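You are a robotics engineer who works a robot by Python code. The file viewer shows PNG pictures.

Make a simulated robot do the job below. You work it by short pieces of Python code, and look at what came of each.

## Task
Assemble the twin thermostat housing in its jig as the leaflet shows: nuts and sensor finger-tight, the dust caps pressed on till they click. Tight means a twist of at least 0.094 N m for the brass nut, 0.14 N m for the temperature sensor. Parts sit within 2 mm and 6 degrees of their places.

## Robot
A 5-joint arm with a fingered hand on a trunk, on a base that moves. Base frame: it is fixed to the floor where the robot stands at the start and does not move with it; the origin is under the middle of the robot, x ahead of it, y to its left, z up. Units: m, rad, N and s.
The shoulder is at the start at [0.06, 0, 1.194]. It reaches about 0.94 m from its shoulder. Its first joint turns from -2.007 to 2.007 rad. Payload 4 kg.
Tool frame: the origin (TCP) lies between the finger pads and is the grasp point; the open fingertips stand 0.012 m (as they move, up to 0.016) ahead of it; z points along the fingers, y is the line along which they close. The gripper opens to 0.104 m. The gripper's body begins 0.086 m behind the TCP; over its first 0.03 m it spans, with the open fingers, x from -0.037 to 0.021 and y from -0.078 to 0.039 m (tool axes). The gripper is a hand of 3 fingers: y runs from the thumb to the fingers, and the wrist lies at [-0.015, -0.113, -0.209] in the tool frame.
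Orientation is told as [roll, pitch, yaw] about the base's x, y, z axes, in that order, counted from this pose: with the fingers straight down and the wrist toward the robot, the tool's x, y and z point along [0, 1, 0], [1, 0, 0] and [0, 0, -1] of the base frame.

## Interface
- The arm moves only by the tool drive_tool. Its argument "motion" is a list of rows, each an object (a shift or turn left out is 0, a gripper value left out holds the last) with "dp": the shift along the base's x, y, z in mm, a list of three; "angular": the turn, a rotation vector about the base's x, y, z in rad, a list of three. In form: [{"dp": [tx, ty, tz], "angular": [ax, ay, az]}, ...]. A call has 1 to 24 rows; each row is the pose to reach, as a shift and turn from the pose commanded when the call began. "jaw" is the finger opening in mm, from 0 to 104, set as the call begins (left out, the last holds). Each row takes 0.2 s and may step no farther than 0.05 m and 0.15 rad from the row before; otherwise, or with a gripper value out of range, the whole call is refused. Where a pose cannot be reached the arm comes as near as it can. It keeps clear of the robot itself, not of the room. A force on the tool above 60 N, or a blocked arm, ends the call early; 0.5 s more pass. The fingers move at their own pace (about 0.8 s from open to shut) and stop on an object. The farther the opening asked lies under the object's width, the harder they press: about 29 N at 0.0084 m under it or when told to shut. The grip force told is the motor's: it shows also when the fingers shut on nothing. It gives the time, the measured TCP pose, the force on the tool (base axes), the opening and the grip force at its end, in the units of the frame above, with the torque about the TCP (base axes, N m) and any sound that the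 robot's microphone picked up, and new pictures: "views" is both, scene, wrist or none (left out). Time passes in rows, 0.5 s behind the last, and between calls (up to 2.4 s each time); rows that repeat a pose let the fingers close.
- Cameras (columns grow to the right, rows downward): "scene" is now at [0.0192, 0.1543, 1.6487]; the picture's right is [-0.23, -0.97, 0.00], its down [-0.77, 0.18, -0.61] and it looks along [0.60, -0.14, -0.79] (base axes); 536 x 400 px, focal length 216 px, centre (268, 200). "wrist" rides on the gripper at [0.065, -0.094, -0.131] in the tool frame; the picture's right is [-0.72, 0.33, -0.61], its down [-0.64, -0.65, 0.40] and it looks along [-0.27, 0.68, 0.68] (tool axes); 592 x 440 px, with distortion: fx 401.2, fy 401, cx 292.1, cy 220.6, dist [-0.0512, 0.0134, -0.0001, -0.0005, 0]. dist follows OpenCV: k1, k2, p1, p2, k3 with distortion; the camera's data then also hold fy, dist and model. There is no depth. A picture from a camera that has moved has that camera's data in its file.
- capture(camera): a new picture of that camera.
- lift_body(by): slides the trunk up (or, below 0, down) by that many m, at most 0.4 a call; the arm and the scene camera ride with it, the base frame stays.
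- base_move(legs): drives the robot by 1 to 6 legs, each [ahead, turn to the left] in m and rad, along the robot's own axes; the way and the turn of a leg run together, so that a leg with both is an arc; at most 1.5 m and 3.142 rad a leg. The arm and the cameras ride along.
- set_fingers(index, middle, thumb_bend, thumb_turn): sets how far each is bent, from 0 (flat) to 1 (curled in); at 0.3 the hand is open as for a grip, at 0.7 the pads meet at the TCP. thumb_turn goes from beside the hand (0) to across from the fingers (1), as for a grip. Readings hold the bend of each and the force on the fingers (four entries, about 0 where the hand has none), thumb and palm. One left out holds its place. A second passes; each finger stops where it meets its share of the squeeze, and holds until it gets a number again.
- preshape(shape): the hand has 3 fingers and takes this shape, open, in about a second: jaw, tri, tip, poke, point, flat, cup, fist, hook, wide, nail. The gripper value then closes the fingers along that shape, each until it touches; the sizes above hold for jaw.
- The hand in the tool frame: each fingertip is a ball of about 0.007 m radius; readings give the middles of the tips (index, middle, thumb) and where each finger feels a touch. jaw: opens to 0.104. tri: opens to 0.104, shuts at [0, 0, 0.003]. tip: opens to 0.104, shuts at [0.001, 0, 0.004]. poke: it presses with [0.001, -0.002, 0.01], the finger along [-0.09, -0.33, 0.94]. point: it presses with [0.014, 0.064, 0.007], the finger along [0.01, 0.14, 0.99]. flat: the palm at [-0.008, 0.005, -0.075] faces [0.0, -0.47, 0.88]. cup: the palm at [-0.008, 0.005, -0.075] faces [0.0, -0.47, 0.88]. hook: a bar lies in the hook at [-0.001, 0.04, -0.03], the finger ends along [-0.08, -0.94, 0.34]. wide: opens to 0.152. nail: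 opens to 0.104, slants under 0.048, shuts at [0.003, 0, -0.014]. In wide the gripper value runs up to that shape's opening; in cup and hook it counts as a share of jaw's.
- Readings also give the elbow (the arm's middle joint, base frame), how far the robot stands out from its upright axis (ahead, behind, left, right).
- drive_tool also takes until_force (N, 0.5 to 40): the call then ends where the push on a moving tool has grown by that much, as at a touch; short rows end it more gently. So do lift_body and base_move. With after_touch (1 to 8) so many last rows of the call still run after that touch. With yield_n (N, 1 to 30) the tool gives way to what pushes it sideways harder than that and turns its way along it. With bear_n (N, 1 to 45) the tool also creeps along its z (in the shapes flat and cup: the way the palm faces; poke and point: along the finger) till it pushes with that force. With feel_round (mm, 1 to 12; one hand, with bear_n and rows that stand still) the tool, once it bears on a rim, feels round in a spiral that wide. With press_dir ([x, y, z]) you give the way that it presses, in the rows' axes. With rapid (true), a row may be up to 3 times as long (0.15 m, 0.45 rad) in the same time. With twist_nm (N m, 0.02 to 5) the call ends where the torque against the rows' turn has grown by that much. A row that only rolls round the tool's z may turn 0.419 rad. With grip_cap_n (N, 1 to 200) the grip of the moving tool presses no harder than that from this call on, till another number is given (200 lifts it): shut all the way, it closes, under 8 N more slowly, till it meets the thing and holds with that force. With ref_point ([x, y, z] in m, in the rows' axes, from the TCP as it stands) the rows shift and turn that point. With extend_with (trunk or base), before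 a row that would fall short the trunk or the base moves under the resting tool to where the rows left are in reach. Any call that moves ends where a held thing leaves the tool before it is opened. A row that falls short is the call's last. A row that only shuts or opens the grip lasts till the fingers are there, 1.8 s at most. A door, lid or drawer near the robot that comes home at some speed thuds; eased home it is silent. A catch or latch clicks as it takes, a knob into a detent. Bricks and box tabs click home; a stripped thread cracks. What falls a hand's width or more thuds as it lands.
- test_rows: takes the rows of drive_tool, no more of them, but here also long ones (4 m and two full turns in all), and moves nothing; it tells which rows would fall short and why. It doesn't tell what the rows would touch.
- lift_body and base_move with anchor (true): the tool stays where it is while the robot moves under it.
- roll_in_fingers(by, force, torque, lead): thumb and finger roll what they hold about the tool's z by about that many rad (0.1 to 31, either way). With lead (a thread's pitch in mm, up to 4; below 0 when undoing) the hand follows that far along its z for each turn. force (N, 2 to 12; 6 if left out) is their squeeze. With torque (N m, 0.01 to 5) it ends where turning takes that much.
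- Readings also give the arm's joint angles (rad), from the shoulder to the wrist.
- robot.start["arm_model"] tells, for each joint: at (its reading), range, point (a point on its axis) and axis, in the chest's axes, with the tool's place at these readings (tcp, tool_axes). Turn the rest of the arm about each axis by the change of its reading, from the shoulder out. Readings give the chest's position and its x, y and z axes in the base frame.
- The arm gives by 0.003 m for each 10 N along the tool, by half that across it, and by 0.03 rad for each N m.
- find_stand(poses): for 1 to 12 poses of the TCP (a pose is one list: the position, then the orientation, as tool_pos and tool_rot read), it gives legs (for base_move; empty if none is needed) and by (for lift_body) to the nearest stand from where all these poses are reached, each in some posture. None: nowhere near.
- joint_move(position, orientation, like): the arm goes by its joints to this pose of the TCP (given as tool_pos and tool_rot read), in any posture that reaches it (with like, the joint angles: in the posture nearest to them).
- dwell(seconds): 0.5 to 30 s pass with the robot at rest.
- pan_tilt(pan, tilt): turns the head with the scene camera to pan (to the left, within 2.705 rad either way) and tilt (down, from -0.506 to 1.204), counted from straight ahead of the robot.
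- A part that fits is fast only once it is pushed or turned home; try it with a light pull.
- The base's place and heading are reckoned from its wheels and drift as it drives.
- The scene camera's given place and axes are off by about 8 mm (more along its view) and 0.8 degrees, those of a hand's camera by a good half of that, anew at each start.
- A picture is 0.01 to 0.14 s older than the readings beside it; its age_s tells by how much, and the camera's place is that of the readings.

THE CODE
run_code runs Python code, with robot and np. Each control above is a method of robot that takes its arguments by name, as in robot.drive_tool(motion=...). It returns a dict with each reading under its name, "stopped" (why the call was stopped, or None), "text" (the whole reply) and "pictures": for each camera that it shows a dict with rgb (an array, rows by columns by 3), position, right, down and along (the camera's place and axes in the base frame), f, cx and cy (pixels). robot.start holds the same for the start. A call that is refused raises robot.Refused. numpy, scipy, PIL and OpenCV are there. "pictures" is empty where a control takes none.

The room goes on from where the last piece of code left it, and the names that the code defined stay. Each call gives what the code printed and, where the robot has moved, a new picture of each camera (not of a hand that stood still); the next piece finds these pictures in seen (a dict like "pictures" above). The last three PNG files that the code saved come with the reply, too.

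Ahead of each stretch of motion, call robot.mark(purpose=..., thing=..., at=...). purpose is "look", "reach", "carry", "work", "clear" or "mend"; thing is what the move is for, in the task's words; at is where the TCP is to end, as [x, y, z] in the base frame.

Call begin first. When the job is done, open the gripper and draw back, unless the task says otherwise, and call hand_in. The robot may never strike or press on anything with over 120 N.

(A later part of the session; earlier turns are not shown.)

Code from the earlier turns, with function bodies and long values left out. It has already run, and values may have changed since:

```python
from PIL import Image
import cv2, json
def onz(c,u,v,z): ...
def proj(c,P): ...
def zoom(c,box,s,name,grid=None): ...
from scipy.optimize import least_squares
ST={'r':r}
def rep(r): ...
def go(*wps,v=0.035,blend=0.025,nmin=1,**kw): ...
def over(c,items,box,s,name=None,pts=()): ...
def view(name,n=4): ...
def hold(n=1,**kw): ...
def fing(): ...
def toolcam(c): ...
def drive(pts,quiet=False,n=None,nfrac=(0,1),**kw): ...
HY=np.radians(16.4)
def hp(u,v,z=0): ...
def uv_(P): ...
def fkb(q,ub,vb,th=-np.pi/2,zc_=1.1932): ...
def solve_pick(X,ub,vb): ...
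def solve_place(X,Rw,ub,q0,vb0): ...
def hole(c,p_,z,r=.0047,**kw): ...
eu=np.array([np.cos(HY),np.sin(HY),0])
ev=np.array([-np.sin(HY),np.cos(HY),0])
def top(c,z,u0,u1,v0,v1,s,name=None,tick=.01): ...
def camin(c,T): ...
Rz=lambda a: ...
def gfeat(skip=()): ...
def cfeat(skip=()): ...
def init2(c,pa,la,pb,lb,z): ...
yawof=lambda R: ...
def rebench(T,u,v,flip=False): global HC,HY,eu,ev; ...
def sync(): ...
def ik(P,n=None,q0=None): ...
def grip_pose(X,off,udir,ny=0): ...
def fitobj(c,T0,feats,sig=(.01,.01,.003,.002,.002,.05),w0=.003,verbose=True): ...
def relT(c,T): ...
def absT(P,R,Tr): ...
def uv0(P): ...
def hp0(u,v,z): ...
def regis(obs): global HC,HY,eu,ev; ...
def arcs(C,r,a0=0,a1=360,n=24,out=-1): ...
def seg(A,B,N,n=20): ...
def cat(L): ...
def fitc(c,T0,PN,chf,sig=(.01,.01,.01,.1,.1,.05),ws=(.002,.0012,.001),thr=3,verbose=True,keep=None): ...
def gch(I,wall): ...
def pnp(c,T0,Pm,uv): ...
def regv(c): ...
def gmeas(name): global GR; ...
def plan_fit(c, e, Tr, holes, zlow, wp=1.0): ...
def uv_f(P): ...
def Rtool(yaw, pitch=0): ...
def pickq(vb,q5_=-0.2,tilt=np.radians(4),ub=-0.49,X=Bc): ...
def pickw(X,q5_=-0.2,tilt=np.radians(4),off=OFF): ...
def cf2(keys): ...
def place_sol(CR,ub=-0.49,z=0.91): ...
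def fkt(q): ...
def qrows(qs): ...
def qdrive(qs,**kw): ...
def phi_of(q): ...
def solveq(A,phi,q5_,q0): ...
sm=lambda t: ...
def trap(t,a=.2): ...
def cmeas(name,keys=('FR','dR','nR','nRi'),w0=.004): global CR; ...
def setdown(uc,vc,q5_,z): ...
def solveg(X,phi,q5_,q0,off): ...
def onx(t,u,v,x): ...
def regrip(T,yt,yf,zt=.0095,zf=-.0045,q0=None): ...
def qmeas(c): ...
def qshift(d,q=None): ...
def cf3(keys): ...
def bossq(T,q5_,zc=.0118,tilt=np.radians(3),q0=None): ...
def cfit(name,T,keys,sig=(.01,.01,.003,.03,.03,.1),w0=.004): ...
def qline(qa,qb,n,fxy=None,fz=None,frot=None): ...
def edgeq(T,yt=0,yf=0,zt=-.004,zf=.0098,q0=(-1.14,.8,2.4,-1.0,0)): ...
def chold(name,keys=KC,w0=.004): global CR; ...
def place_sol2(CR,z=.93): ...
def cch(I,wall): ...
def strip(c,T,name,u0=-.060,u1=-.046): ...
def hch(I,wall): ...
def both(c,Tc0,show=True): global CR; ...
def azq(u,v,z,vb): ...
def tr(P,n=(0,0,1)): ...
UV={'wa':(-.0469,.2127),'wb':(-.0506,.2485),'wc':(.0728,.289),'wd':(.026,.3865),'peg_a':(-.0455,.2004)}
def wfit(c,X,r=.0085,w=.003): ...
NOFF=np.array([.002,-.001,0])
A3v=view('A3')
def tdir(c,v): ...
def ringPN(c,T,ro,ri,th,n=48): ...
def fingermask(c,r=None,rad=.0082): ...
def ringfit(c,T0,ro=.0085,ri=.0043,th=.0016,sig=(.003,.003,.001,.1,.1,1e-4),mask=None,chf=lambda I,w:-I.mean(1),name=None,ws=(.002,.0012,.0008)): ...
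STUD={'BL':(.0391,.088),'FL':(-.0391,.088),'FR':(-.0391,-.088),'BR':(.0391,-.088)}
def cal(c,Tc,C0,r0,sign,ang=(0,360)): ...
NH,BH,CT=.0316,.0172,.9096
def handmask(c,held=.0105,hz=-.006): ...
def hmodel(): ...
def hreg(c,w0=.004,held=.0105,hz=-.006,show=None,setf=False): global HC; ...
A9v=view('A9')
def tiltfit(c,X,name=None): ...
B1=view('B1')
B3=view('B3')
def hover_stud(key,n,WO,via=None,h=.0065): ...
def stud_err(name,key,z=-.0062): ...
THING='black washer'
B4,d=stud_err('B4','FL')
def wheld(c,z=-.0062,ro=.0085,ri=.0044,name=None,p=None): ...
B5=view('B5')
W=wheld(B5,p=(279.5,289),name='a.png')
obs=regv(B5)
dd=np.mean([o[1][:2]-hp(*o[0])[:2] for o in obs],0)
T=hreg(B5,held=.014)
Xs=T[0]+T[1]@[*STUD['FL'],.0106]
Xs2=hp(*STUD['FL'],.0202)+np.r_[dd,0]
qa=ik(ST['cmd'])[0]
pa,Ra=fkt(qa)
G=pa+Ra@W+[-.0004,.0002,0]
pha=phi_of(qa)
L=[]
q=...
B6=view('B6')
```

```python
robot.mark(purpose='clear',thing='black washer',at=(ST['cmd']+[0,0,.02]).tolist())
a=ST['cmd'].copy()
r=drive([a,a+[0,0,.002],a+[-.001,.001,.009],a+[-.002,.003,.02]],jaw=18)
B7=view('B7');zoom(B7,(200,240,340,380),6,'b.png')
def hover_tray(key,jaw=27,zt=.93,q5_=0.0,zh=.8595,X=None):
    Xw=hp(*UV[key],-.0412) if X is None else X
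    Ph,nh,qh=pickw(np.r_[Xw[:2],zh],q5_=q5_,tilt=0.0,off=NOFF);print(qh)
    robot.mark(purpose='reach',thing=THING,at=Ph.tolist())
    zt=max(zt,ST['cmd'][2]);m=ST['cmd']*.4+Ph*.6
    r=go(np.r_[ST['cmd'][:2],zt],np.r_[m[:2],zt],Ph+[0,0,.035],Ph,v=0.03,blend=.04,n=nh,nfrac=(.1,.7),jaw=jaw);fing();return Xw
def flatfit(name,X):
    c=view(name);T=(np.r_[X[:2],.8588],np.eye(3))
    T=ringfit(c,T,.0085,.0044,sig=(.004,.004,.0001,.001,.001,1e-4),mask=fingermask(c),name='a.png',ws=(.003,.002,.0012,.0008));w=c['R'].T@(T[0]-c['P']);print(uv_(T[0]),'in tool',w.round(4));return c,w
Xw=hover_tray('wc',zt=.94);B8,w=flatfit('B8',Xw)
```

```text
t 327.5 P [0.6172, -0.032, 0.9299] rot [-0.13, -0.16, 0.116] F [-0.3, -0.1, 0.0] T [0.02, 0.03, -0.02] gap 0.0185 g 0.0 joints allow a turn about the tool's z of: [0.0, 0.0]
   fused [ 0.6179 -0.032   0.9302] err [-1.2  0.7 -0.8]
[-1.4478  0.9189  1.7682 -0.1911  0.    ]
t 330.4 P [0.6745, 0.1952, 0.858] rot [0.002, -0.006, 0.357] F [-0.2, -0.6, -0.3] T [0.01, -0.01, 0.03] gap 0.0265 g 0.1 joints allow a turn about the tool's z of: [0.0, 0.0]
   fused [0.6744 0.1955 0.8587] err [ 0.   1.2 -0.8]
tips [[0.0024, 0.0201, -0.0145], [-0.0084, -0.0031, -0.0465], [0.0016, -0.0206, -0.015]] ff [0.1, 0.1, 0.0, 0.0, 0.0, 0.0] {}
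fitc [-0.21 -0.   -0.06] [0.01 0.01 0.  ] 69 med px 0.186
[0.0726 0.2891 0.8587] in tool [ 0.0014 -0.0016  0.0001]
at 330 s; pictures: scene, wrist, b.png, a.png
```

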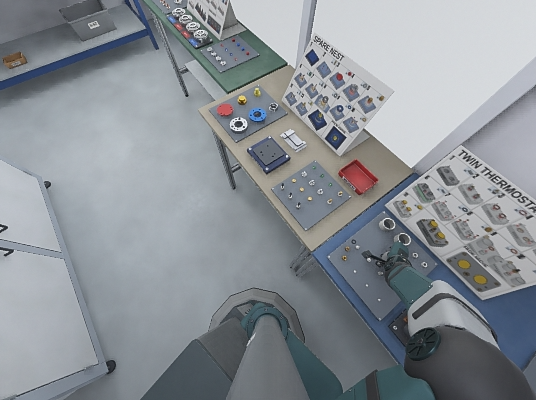

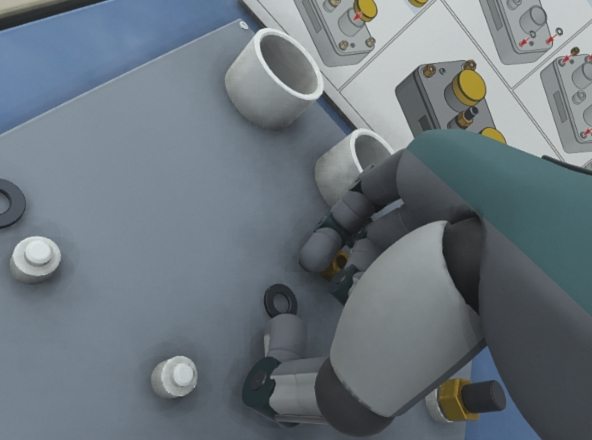

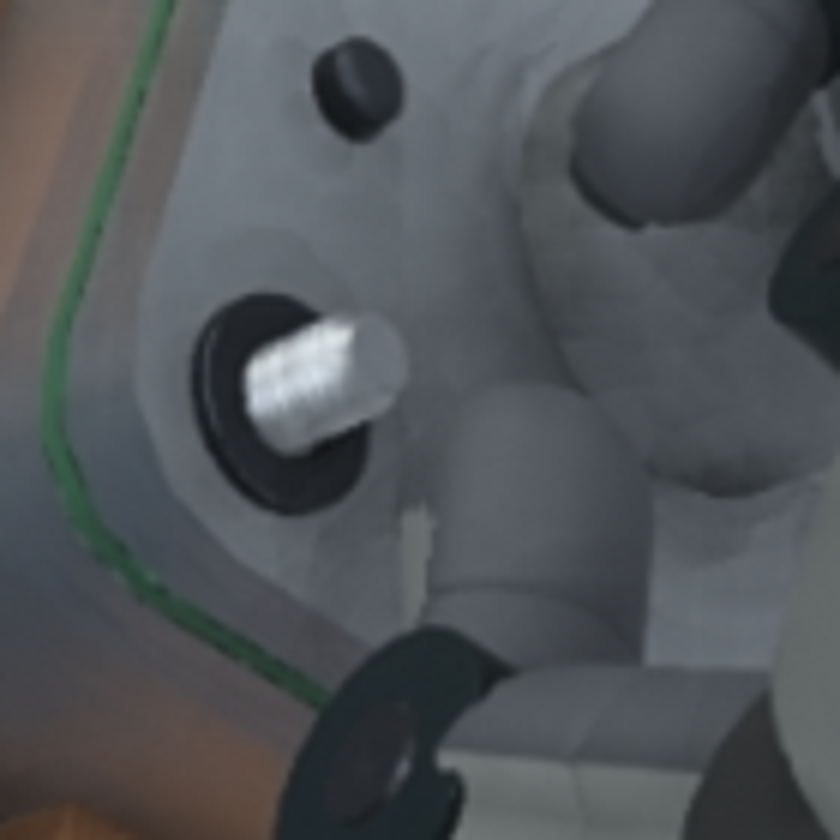

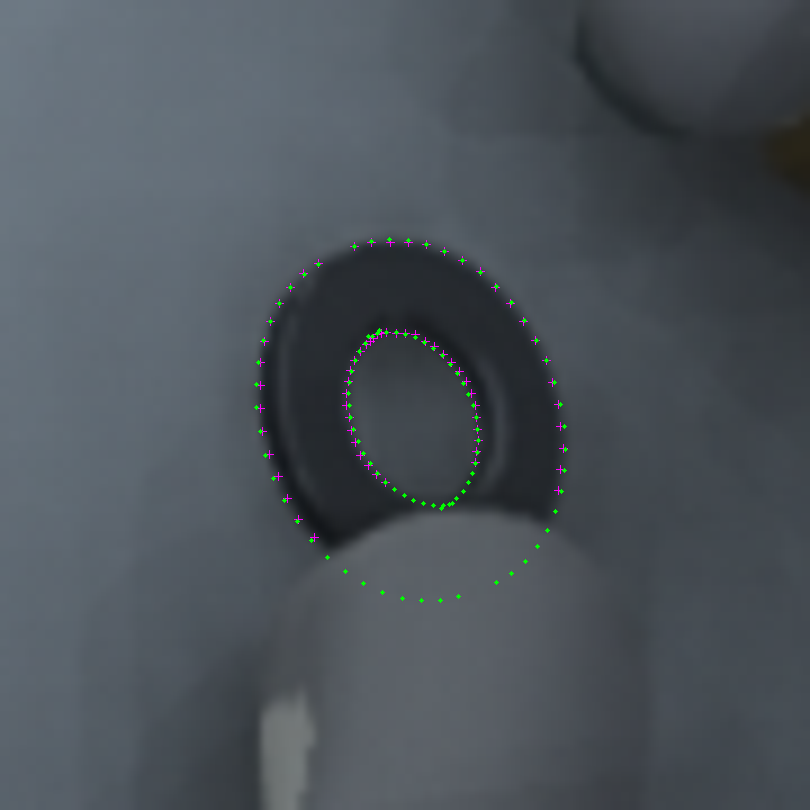

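```python
def pick_flat(c,w,name,tx=.0018):
    a=ST['cmd']+tdir(c,[w[0]-tx,w[1]+.001,0])
    r=drive([a+[0,0,-.002*i] for i in range(1,6)],until_force=3,quiet=True);rep(r)
    r=hold(5,jaw=0,grip_cap_n=5,bear_n=3,quiet=True);rep(r)
    robot.mark(purpose='carry',thing=THING,at=(ST['cmd']+[0,0,.016]).tolist())
    r=drive([ST['cmd']+[0,0,z] for z in(.004,.010,.016)],quiet=True);rep(r);fing()
    c2=view(name);return c2,wheld(c2,name='a.png')
B9,WO=pick_flat(B8,w,'B9')
```

```text
t 332.2 P [0.6721, 0.1938, 0.8517] rot [0.002, -0.006, 0.357] F [-0.6, -0.9, 1.8] T [0.03, -0.04, 0.01] gap 0.0273 g 0.0 touch: [[0.0064, 0.0163, -0.0079], -, -] joints allow a turn about the tool's z of: [0.0, 0.0] stopped in row 5: the force on the tool changed by as much as was asked; the commanded pose now lies on the row's line, as far along as the tool got
t 334.2 P [0.6718, 0.1941, 0.8517] rot [0.002, -0.007, 0.358] F [0.2, 0.4, 3.2] T [0.04, 0.0, -0.04] gap 0.0105 g 5.5 mean force: [0.45, 0.28, 3.14] touch: [[0.0036, 0.0094, -0.0063], -, [0.0008, -0.0087, -0.0081]] joints allow a turn about the tool's z of: [0.0, 0.0]
t 335.2 P [0.6742, 0.1942, 0.8662] rot [0.001, -0.005, 0.358] F [0.3, -0.5, 0.7] T [-0.01, -0.02, -0.03] gap 0.0106 g 5.2 touch: [[0.0037, 0.0068, -0.0076], -, [0.0006, -0.0087, -0.0088]] joints allow a turn about the tool's z of: [0.0, 0.0]
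tips [[0.0024, 0.0112, -0.0136], [-0.009, -0.0029, -0.0565], [0.0026, -0.0129, -0.0147]] ff [5.5, 0.1, 0.0, 0.0, 5.4, 0.0] {'touch': [[0.0037, 0.0068, -0.0076], None, [0.0006, -0.0087, -0.0088]]}
held [ 0.0023 -0.0006 -0.0062] [-0.02 -0.01 -1.  ] score 35
at 335 s; pictures: scene, wrist, a.png
```

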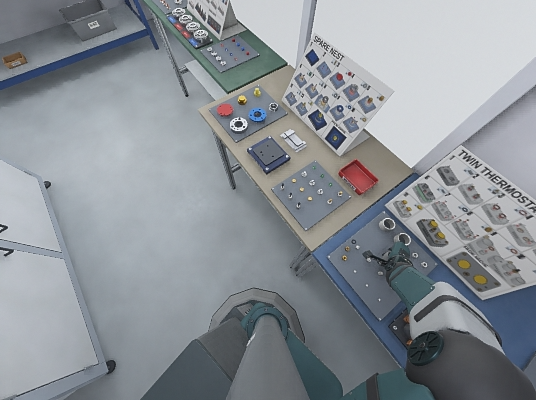

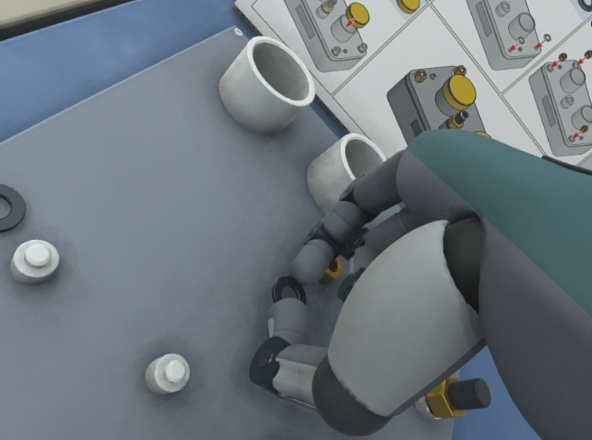

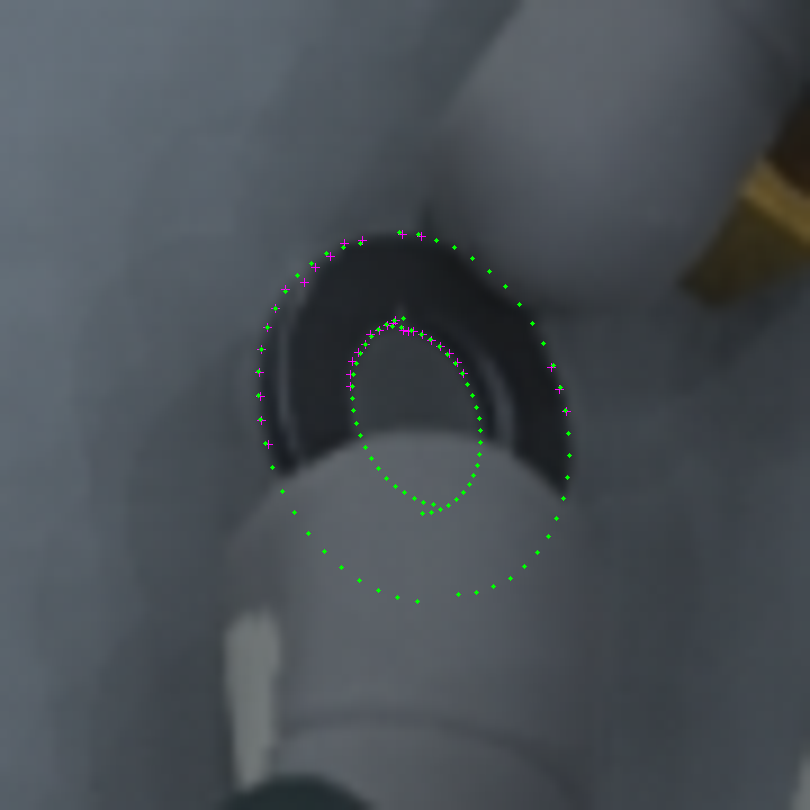

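```python
hover_stud('FR',[0,0,1],WO,via=.957,h=.0058);B10,d=stud_err('B10','FR')
```

```text
t 339.5 P [0.6644, -0.199, 0.9174] rot [-0.001, -0.006, -0.33] F [0.4, -0.3, -0.1] T [0.02, 0.06, 0.0] gap 0.0099 g 2.8 touch: [[-0.0009, 0.0059, -0.0078], -, [-0.0003, -0.0086, -0.0076]] joints allow a turn about the tool's z of: [0.0, 0.0]
   fused [ 0.6645 -0.1991  0.918 ] err [ 0.6  0.6 -1.8]
tips [[0.0035, 0.0108, -0.0138], [-0.0095, -0.0026, -0.0533], [0.0022, -0.0146, -0.0142]] ff [3.0, 0.0, 0.0, 0.1, 3.0, 0.0] {'touch': [[-0.0009, 0.0059, -0.0078], None, [-0.0003, -0.0086, -0.0076]]}
held [ 0.0021 -0.0009 -0.0062] [ 0.01  0.   -1.  ] score 43
fitc [-0.18  0.64  0.72] [-0.   -0.12 -0.35] 181 med px 0.195
stud-washer [-0.7   0.32 -3.49]
at 339 s; pictures: scene, wrist, a.png
```

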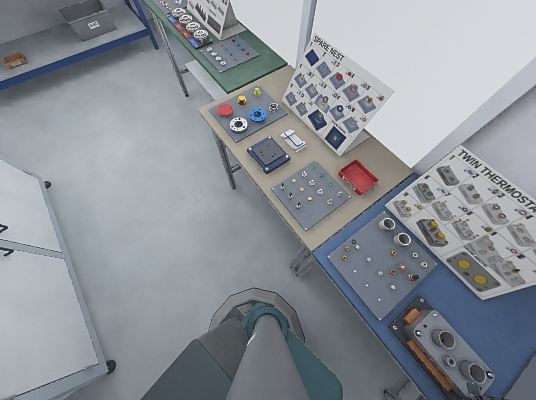

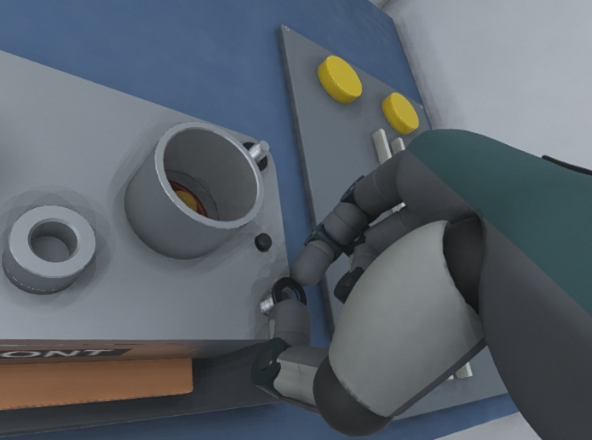

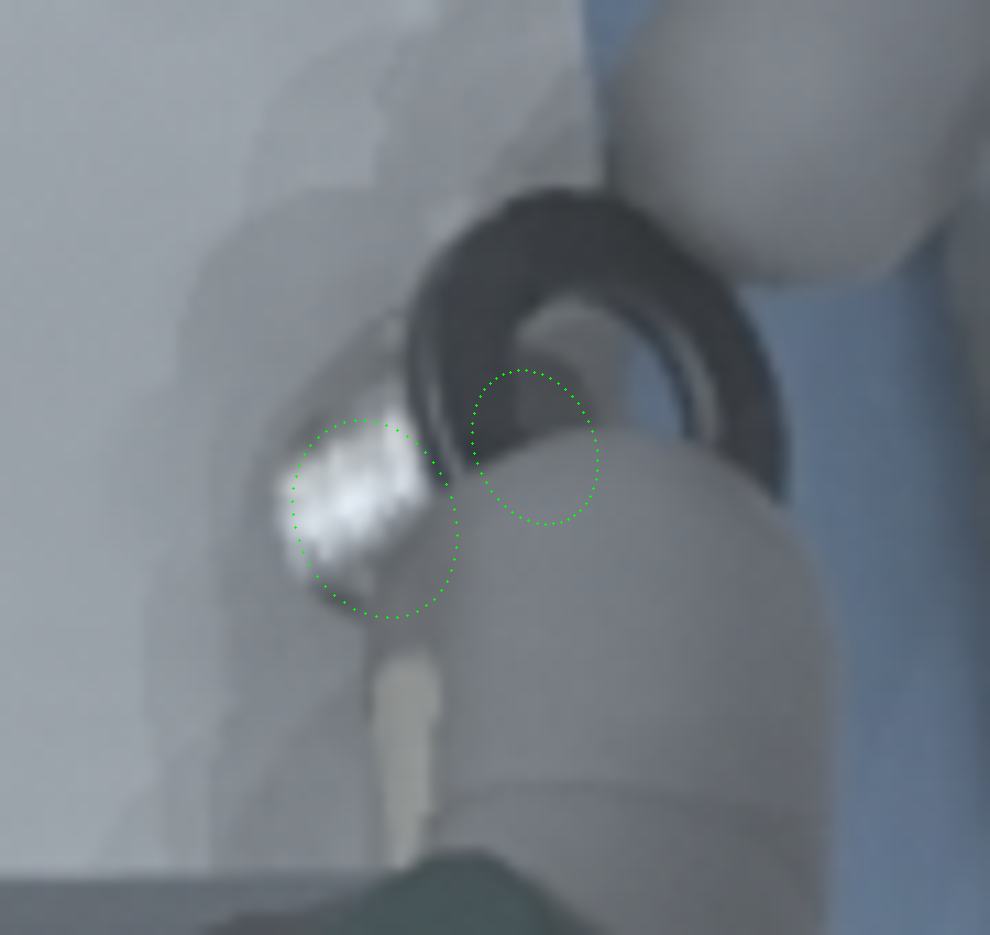

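```python
def lower_w(c,d,name,depth=.0105):
    a=ST['cmd']+np.r_[d[:2],0]+tdir(c,[.0003,0,0]);D=-d[2]+depth-.004
    r=drive([a+[0,0,-z] for z in np.r_[.0005,np.linspace(.002,D,5)]],until_force=2.0,quiet=True);rep(r);fing()
    c2=view(name);zoom(c2,(220,230,360,370),7,'a.png');print('washer above cover',(c2['P'][2]+.0062-CT).round(4))
lower_w(B10,d,'B11',depth=.012)
```

```text
t 340.8 P [0.6631, -0.1988, 0.9149] rot [-0.001, -0.006, -0.33] F [0.5, 0.8, 1.0] T [-0.03, 0.03, -0.02] gap 0.01 g 3.0 touch: [[0.0008, 0.0068, -0.0081], -, [0.0004, -0.0095, -0.0082]] joints allow a turn about the tool's z of: [0.0, 0.0] stopped in row 4: the force on the tool changed by as much as was asked; the commanded pose now lies on the row's line, as far along as the tool got
tips [[0.0035, 0.0108, -0.0138], [-0.0095, -0.0026, -0.0533], [0.0022, -0.0146, -0.0142]] ff [4.2, 0.0, 0.0, 0.1, 3.0, 0.0] {'touch': [[0.0008, 0.0068, -0.0081], None, [0.0004, -0.0095, -0.0082]]}
washer above cover 0.0115
at 341 s; pictures: scene, wrist, a.png
```

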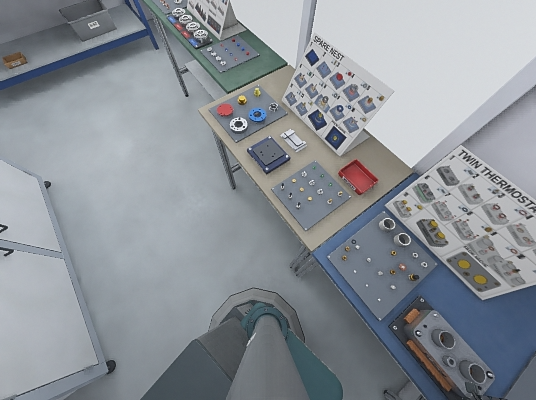

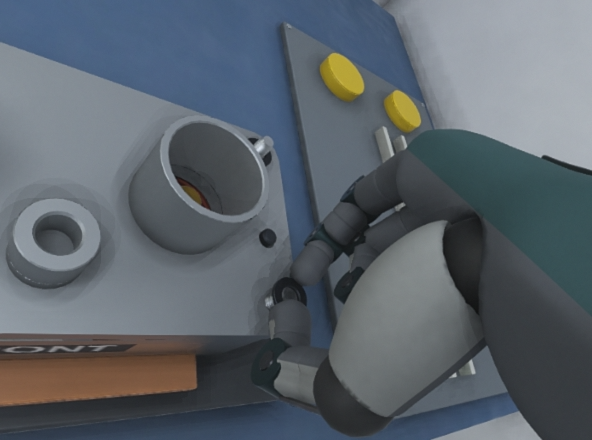

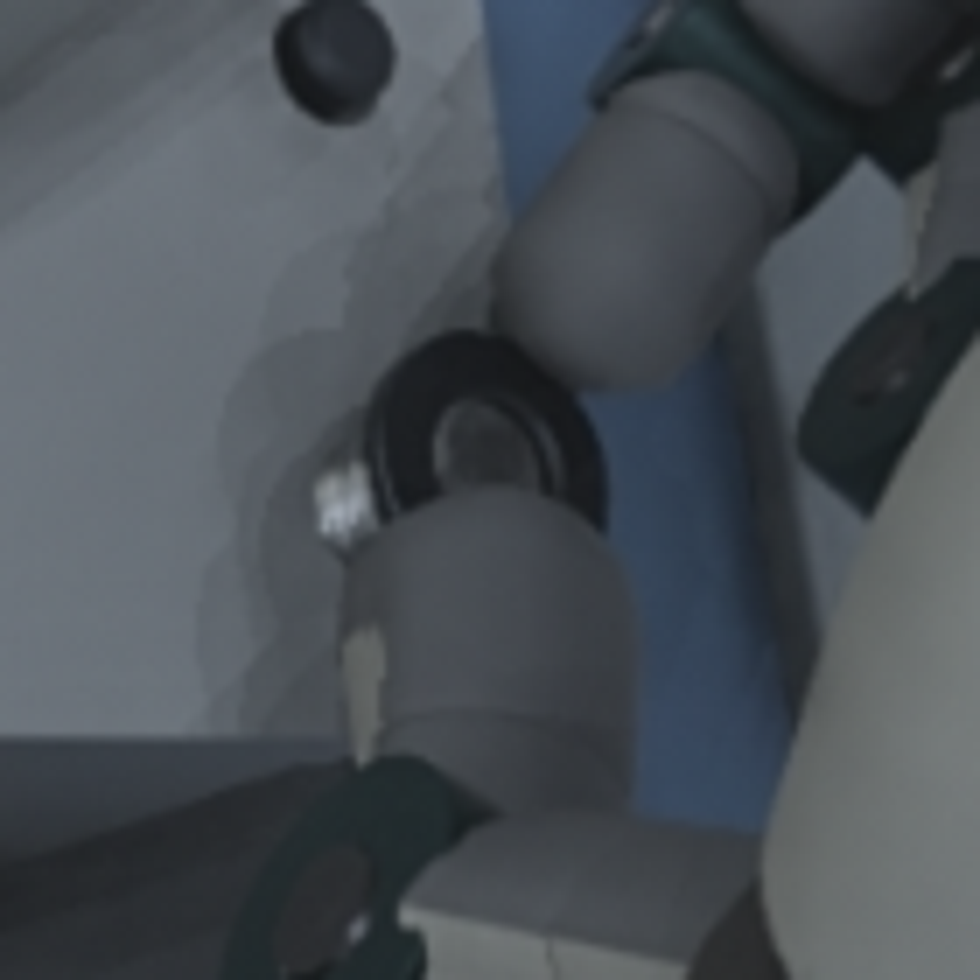

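```python
B12,d=stud_err('B12','FR');print(B12['R'].T@d)
```

```text
held [ 0.002  -0.0008 -0.0061] [ 0.03 -0.   -1.  ] score 45
fitc [-0.21  0.22  0.37] [ 0.03 -0.12 -0.37] 180 med px 0.184
stud-washer [ 0.43  0.18 -0.53]
[0.0003 0.0003 0.0005]
at 341 s; pictures: a.png
```

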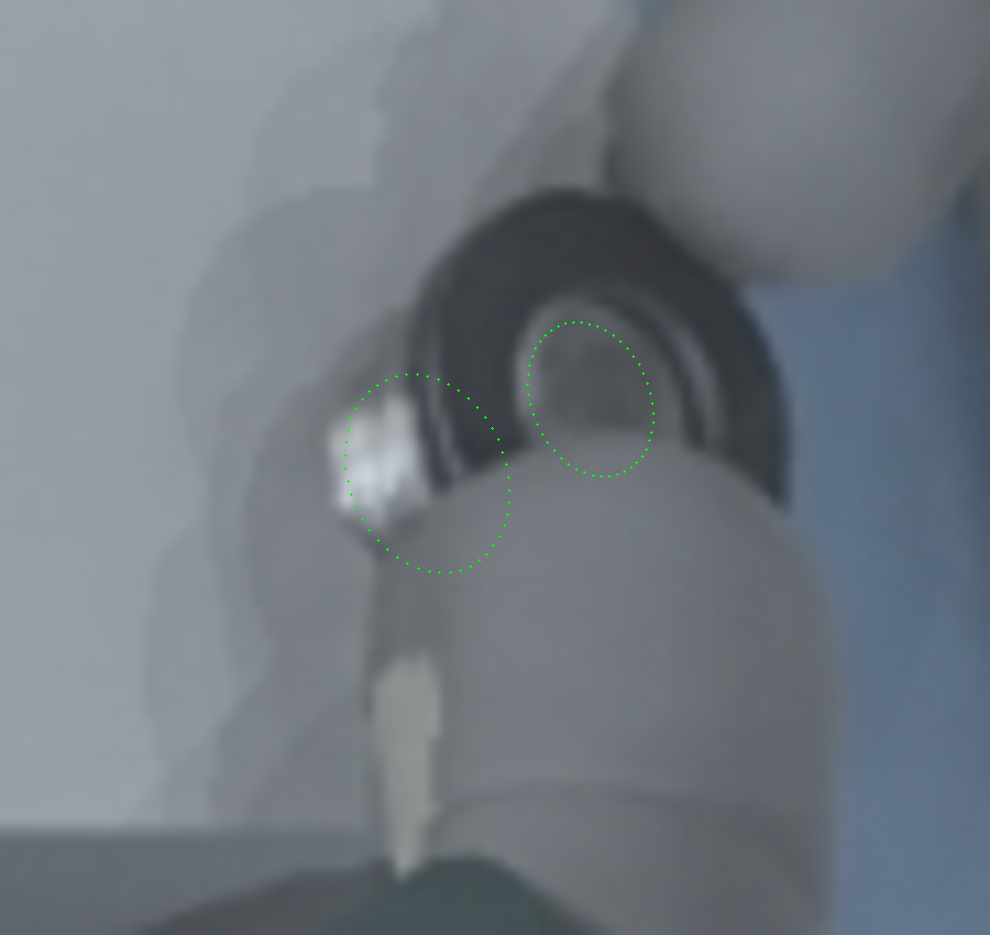

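```python
a=ST['cmd']+tdir(B12,[.0003,.0007,0])
r=drive([a+[0,0,-z] for z in (.0003,.0018,.0036,.0054,.0072,.008)],until_force=3.0,quiet=True);rep(r);fing()
B13=view('B13');zoom(B13,(220,230,360,370),7,'a.png');print('washer above cover',(B13['P'][2]+.0062-CT).round(4))
```

```text
t 342.2 P [0.6645, -0.1989, 0.9076] rot [-0.001, -0.004, -0.33] F [-0.1, -0.1, -0.6] T [0.01, 0.0, 0.03] gap 0.0098 g 3.8 touch: [[0.0019, 0.0056, -0.0082], -, [0.0, -0.0095, -0.0065]] joints allow a turn about the tool's z of: [0.0, 0.0]
tips [[0.0035, 0.0108, -0.0138], [-0.0094, -0.0031, -0.0542], [0.0022, -0.0146, -0.0142]] ff [4.6, 0.0, 0.0, 0.0, 3.8, 0.0] {'touch': [[0.0019, 0.0056, -0.0082], None, [0.0, -0.0095, -0.0065]]}
washer above cover 0.005
at 342 s; pictures: scene, wrist, a.png
```

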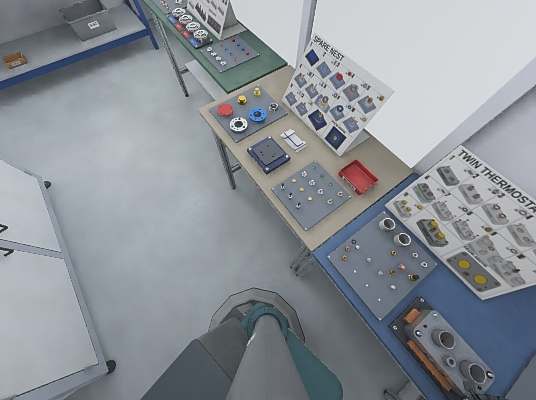

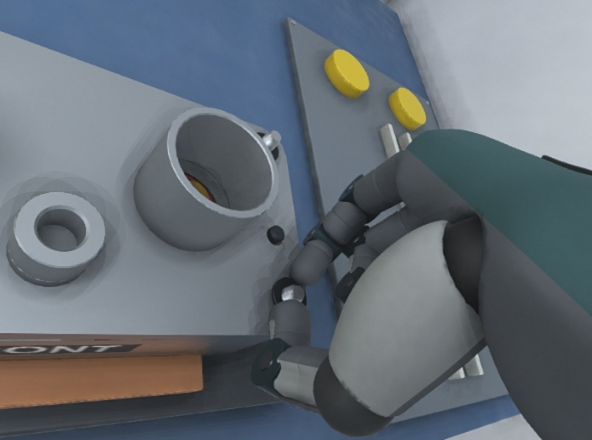

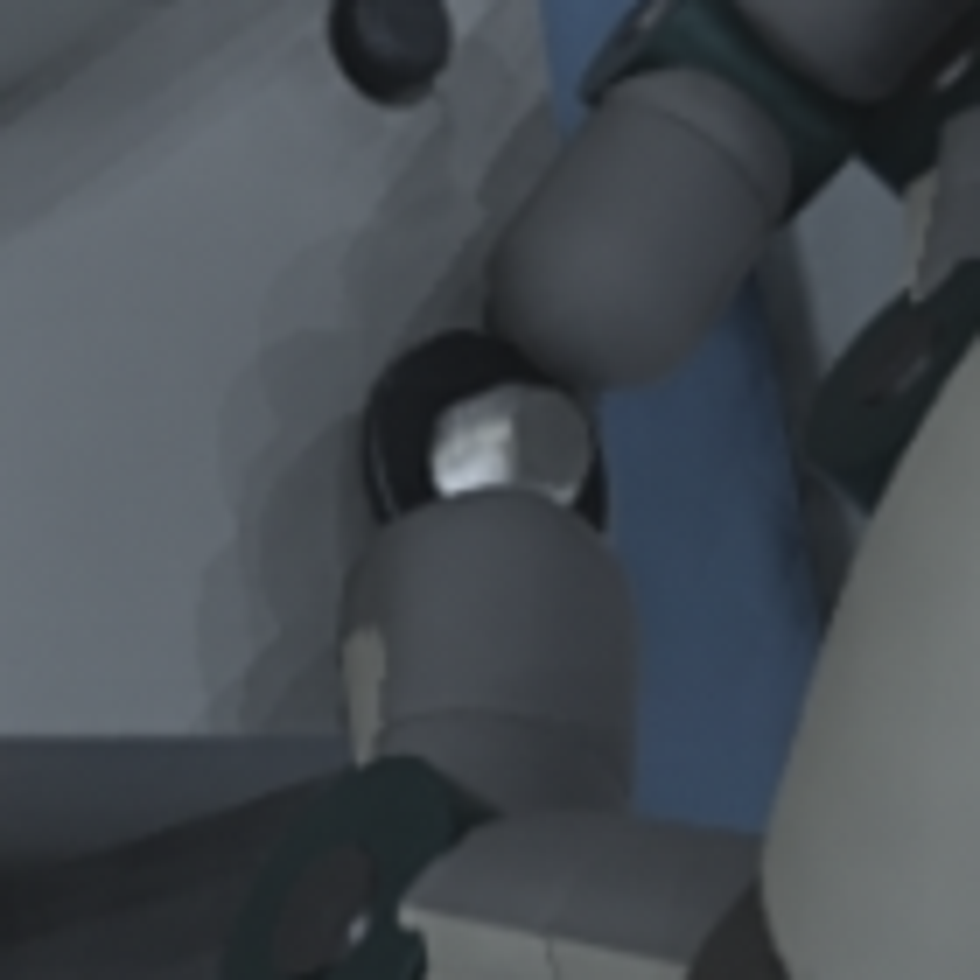

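```python
def hexPN(af,z,phi,n=6):
    L=[]
    for k in range(6):
        a=phi+k*np.pi/3;N_=np.array([np.cos(a),np.sin(a),0]);t_=np.array([-np.sin(a),np.cos(a),0]);h=af/2*np.tan(np.pi/6)*.7
        L.append(seg(N_*af/2-t_*h+[0,0,z],N_*af/2+t_*h+[0,0,z],N_,n))
    return cat(L)
def nutdraw(c,X,af,H,phi,box,s,name=None):
    pts=[]
    for z in(0,H):
        V=np.array([[np.cos(phi+np.pi/6+k*np.pi/3),np.sin(phi+np.pi/6+k*np.pi/3),0] for k in range(7)])*af/np.sqrt(3)+np.r_[X[:2],X[2]+z]
        for k in range(6): pts+=list(proj(c,np.linspace(V[k],V[k+1],5)))
    return over(c,[(X+[0,0,H],.004)],box,s,name,pts=pts)
def brass(I): return I[...,0]+I[...,1]-2*I[...,2]
def nutfit(c,X0,H0=.010,af0=.013,fit=('H','af'),mask=None,z0=None):
    # silhouette of a hex prism against the brass colour mask
    u,v=proj(c,X0+[0,0,H0/2])[0];dep=(X0-c['position'])@c['along'];hw=int(.016*401/dep);x0,y0,x1,y1=max(0,int(u-hw)),max(0,int(v-hw)),min(592,int(u+hw)),min(440,int(v+hw))
    I=c['rgb'][y0:y1,x0:x1];b=brass(I)/(I.sum(2)+30);lo=np.percentile(b,20);M=np.clip((b-lo)/(.33-lo)*1.0,0,1)
    Wt=np.ones_like(M) if mask is None else 1.-mask[y0:y1,x0:x1]
    def ren(p):
        V=np.array([[np.cos(p[2]+np.pi/6+k*np.pi/3),np.sin(p[2]+np.pi/6+k*np.pi/3),0] for k in range(6)])*p[4]/np.sqrt(3)+[p[0],p[1],X0[2]]
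        uv=proj(c,np.r_[V,V+[0,0,p[3]]]);hull=cv2.convexHull(uv.astype(np.float32))[:,0].astype(float);yy,xx=np.mgrid[y0:y1,x0:x1];d=np.full(M.shape,-1e9);cc=hull.mean(0)
        for a,b_ in zip(hull,np.roll(hull,-1,0)):
            n_=np.array([b_[1]-a[1],a[0]-b_[0]]);n_/=np.linalg.norm(n_)+1e-9
            if n_@(cc-a)>0: n_=-n_
            d=np.maximum(d,(xx-a[0])*n_[0]+(yy-a[1])*n_[1])
        return d
    best=None
    for ph in np.radians([0,20,40]):
        def f(x):
            p=[x[0],x[1],x[2],x[3] if 'H' in fit else H0,x[4] if 'af' in fit else af0];d=ren(p);return np.r_[((1/(1+np.exp(np.clip(d/.55,-30,30)))-M)*Wt*(d>-3)).ravel(),(x[3]-H0)*30,(x[4]-af0)*30]
        s=least_squares(f,[X0[0],X0[1],ph,H0,af0],x_scale=[.001,.001,.1,.001,.001],diff_step=None,max_nfev=30)
        if best is None or s.cost<best.cost: best=s
    x=best.x;return np.r_[x[:2],X0[2]],x[2]%(np.pi/3),x[3],x[4],(x0,y0,x1,y1)
ims=[]
for c,p in((B1,(39,57)),(B1,(24,125)),(B3,(36,83)),(A9v,(181,184)),(A9v,(165,106))):
    X0=onz(c,*p,.863);X0[2]=.858;X,ph,H_,af,bx=nutfit(c,X0);print(uv_(X),'flat normal (bench)',round(np.degrees(ph-HY)%60,1),'H',round(H_,4),'af',round(af,4))
    ims.append(cv2.resize(nutdraw(c,X,af,H_,ph,bx,8),(400,400)))
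Image.fromarray(np.hstack(ims)).save('a.png')
T=ringfit(B3,(onz(B3,80,47,.8588),np.eye(3)),.0085,.0044,sig=(.004,.004,.0001,.001,.001,1e-4));print('wd',uv_(T[0]))
t=toolcam(A3v);print(onx(t,260,381,.0025+.009),A3v['r']['fingertips'][2])
```

```text
[-0.0128  0.3834  0.858 ] flat normal (bench) 29.4 H 0.0101 af 0.0126
[-0.0442  0.3662  0.858 ] flat normal (bench) 24.0 H 0.01 af 0.0128
[-0.0136  0.3824  0.858 ] flat normal (bench) 29.1 H 0.01 af 0.0125
[0.0571 0.2336 0.858 ] flat normal (bench) 39.2 H 0.0103 af 0.0125
[0.1094 0.2756 0.858 ] flat normal (bench) 9.2 H 0.0102 af 0.0123
fitc [-0.14 -0.26 -0.04] [-0.  0. -0.] 95 med px 0.142
wd [0.0267 0.387  0.8588]
[ 0.0115 -0.0478 -0.0291] [0.0025, -0.0215, -0.0148]
at 342 s; pictures: a.png
```

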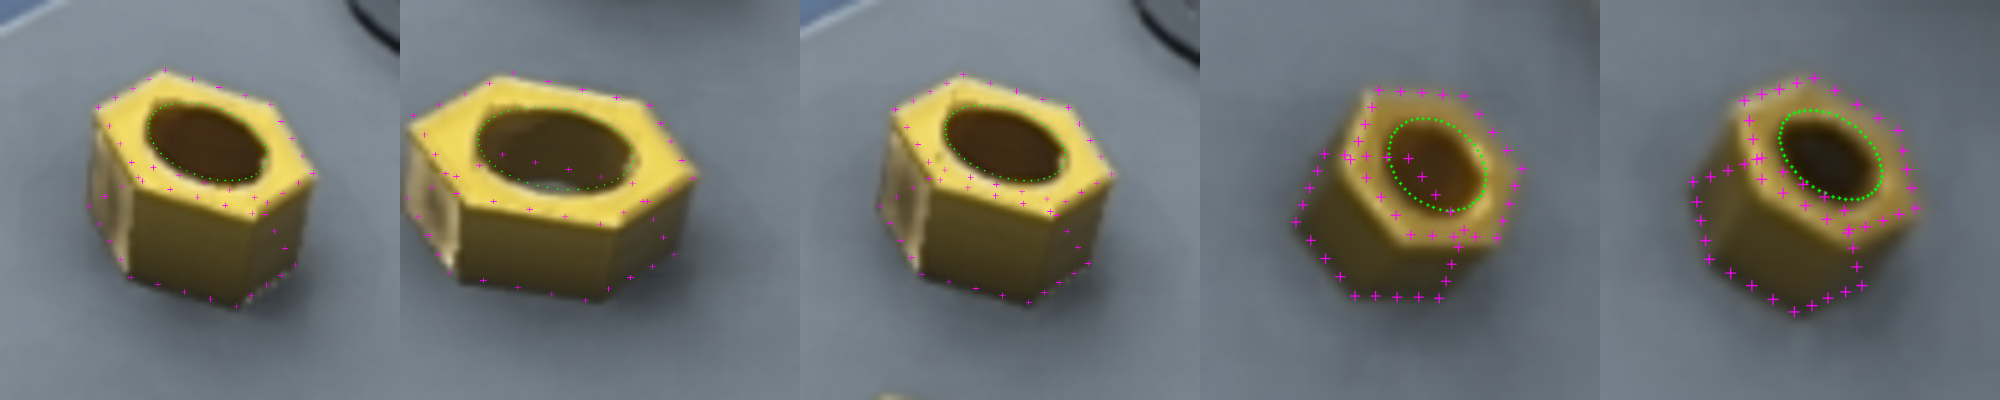

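```python
robot.mark(purpose='clear',thing='black washer',at=(ST['cmd']+[0,0,.02]).tolist())
a=ST['cmd'].copy()
r=drive([a,a+[0,0,.002],a+[0,0,.009],a+[0,0,.02]],jaw=19)
B14=view('B14');zoom(B14,(200,240,340,380),6,'b.png')
UV['wd']=(.0267,.387);UV.update(nA=(-.0135,.3824),nB=(-.0445,.365),nC=(.057,.2336),nD=(.1094,.2756))
Xw=hp(*UV['wd'],-.0412)
hover_tray('wd',jaw=19,zt=.957,q5_=-0.08,zh=.8615,X=Xw+0.0017*(eu*.94+ev*.34));B15,w=flatfit('B15',Xw)
```

```text
t 343.9 P [0.6635, -0.2, 0.9282] rot [-0.001, -0.006, -0.33] F [0.8, 0.4, -0.5] T [0.02, -0.01, 0.01] gap 0.019 g 0.0 joints allow a turn about the tool's z of: [0.0, 0.0]
   fused [ 0.6641 -0.2002  0.9281] err [-0.  -1.5  1.2]
[-1.6331  0.8786  1.8576 -0.242  -0.08  ]
t 348.3 P [0.6067, 0.2777, 0.8609] rot [-0.046, -0.004, 0.607] F [-0.1, 0.4, 0.3] T [0.0, 0.02, 0.01] gap 0.019 g 0.1 joints allow a turn about the tool's z of: [0.0, 0.0]
   fused [0.6064 0.2777 0.861 ] err [ 0.7 -0.5 -0.6]
tips [[0.0017, 0.0168, -0.0132], [-0.0089, -0.0039, -0.0468], [0.0022, -0.0177, -0.0146]] ff [0.1, 0.0, 0.0, 0.0, 0.1, 0.0] {}
fitc [-0.28 -0.35 -0.03] [-0.01 -0.    0.  ] 58 med px 0.177
[0.0263 0.3867 0.8588] in tool [ 0.003  -0.0035  0.0027]
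at 348 s; pictures: scene, wrist, b.png, a.png
```

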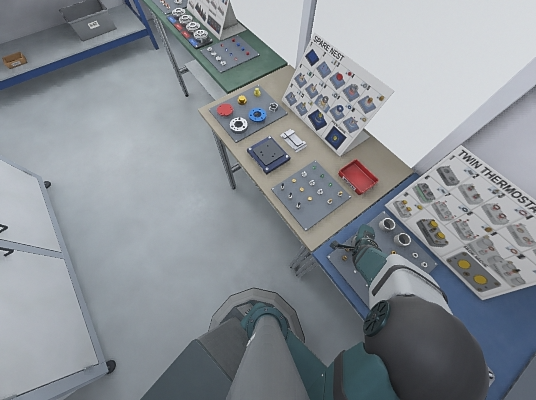

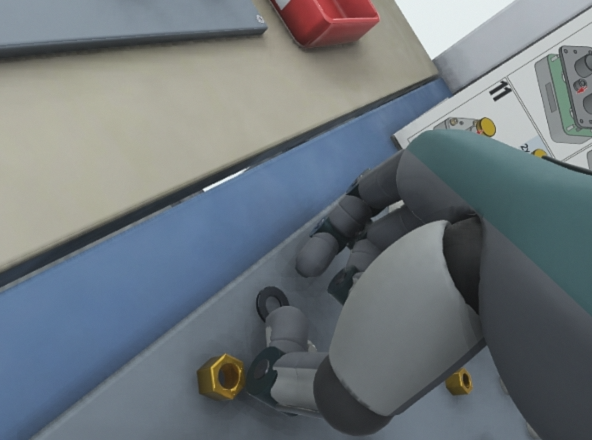

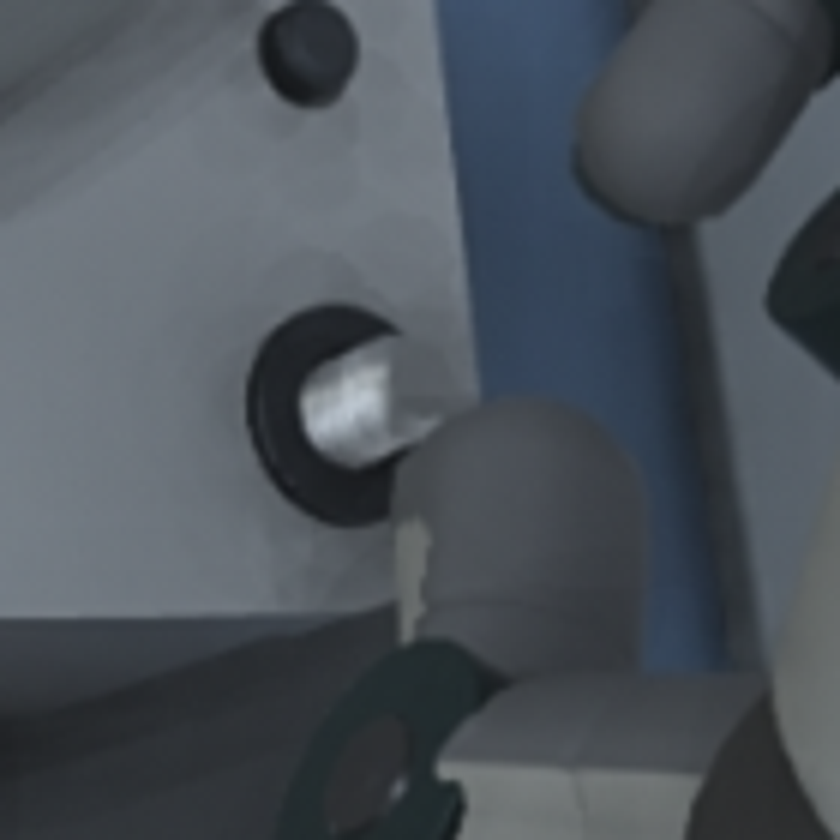

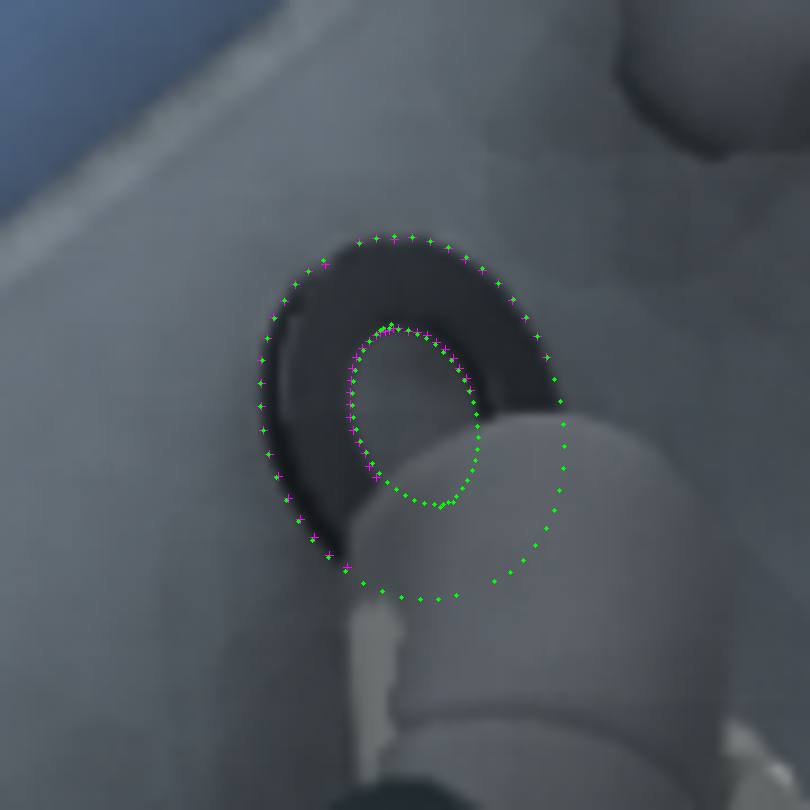

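```python
def pick_flat(c,w,name,tx=.0018,ty=-.001):
    a=ST['cmd']+tdir(c,[w[0]-tx,w[1]-ty,0]);D=w[2]+.010
    r=drive([a+[0,0,-z] for z in np.linspace(0,D,7)[1:]],until_force=3,quiet=True);rep(r)
    r=hold(5,jaw=0,grip_cap_n=5,bear_n=3,quiet=True);rep(r)
    robot.mark(purpose='carry',thing=THING,at=(ST['cmd']+[0,0,.016]).tolist())
    r=drive([ST['cmd']+[0,0,z] for z in(.004,.010,.016)],quiet=True);rep(r);fing()
    c2=view(name);return c2,wheld(c2,name='a.png')
B16,WO=pick_flat(B15,w-[.0004,0,0],'B16',ty=-.002)
```

```text
t 350.2 P [0.6041, 0.2769, 0.852] rot [-0.046, -0.005, 0.607] F [0.2, -0.8, 1.7] T [0.01, -0.04, -0.01] gap 0.0193 g 0.0 touch: [[0.006, 0.0128, -0.0066], -, -] joints allow a turn about the tool's z of: [0.0, 0.0] stopped in row 6: the force on the tool changed by as much as was asked; the commanded pose now lies on the row's line, as far along as the tool got
t 352.1 P [0.6041, 0.2772, 0.8517] rot [-0.048, -0.006, 0.605] F [0.3, 0.9, 4.4] T [0.0, -0.04, 0.03] gap 0.0111 g 5.0 mean force: [-0.18, 0.3, 3.76] touch: [[0.0033, 0.0095, -0.0068], -, [0.0013, -0.0096, -0.0084]] joints allow a turn about the tool's z of: [0.0, 0.0]
t 353.2 P [0.6041, 0.2789, 0.8678] rot [-0.047, -0.004, 0.603] F [0.4, -0.5, 0.0] T [-0.05, 0.0, 0.01] gap 0.0107 g 4.8 touch: [[0.0031, 0.0064, -0.0082], -, [0.0015, -0.01, -0.0082]] joints allow a turn about the tool's z of: [0.0, 0.0]
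tips [[0.0025, 0.0121, -0.0131], [-0.008, -0.0028, -0.0557], [0.0015, -0.0147, -0.0141]] ff [3.8, 0.0, 0.1, 0.1, 3.9, 0.1] {'touch': [[0.0031, 0.0064, -0.0082], None, [0.0015, -0.01, -0.0082]]}
held [ 0.002  -0.001  -0.0061] [-0.05  0.   -1.  ] score 46
at 353 s; pictures: scene, wrist, a.png
```

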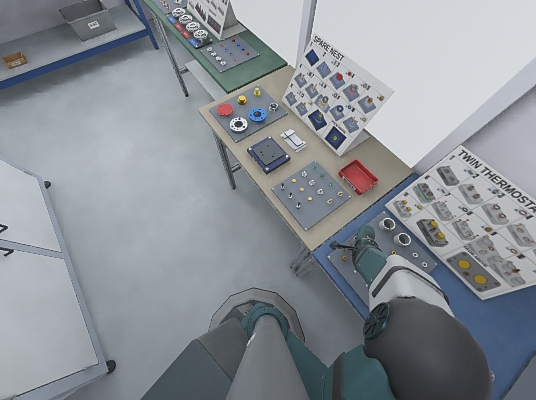

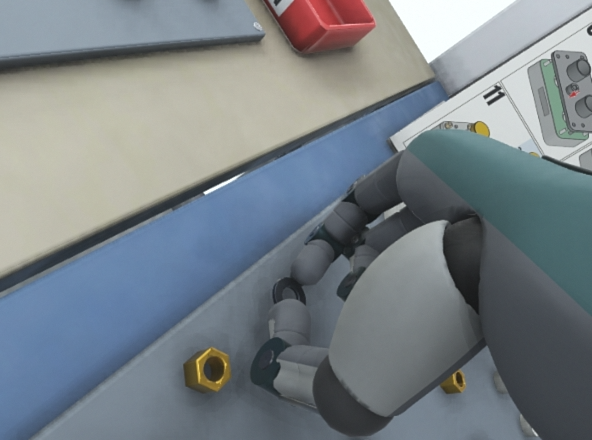

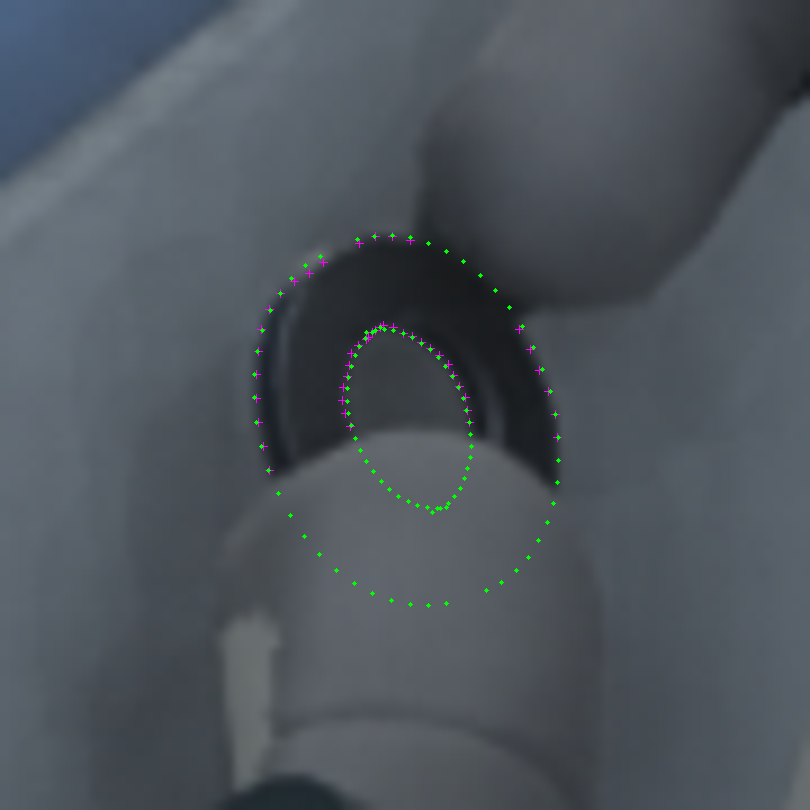

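```python
hover_stud('BL',[.04,0,1],WO,via=.945,h=.006);B17,d=stud_err('B17','BL')
obs=regv(B17);dd=np.mean([o[1][:2]-hp(*o[0])[:2] for o in obs],0);W=wheld(B17);print(len(obs),((hp(*STUD['BL'],.0202)+np.r_[dd,0]-(B17['P']+B17['R']@W))*1000).round(2))
```

```text
t 356.6 P [0.6953, -0.0109, 0.9183] rot [-0.044, -0.006, 0.064] F [-0.2, 0.4, -0.5] T [0.03, 0.03, 0.03] gap 0.0107 g 5.2 touch: [[0.0036, 0.007, -0.0066], -, [0.0023, -0.0094, -0.0082]] joints allow a turn about the tool's z of: [0.0, 0.0]
   fused [ 0.6956 -0.0111  0.9187] err [ 1.2 -2.  -1.4]
tips [[0.0025, 0.0121, -0.0131], [-0.008, -0.0028, -0.0557], [0.0015, -0.0147, -0.0141]] ff [3.8, 0.0, 0.0, 0.0, 3.9, 0.1] {'touch': [[0.0036, 0.007, -0.0066], None, [0.0023, -0.0094, -0.0082]]}
held [ 0.0021 -0.0008 -0.0061] [-0.05  0.01 -1.  ] score 46
fitc [ 0.44 -0.34  0.  ] [ 0.01 -0.02 -0.36] 16 med px 0.083
stud-washer [-0.14  1.83 -4.85]
held [ 0.0021 -0.0008 -0.0061] [-0.05  0.01 -1.  ] score 46
1 [-1.74  2.43 -4.87]
at 357 s; pictures: scene, wrist, a.png
```

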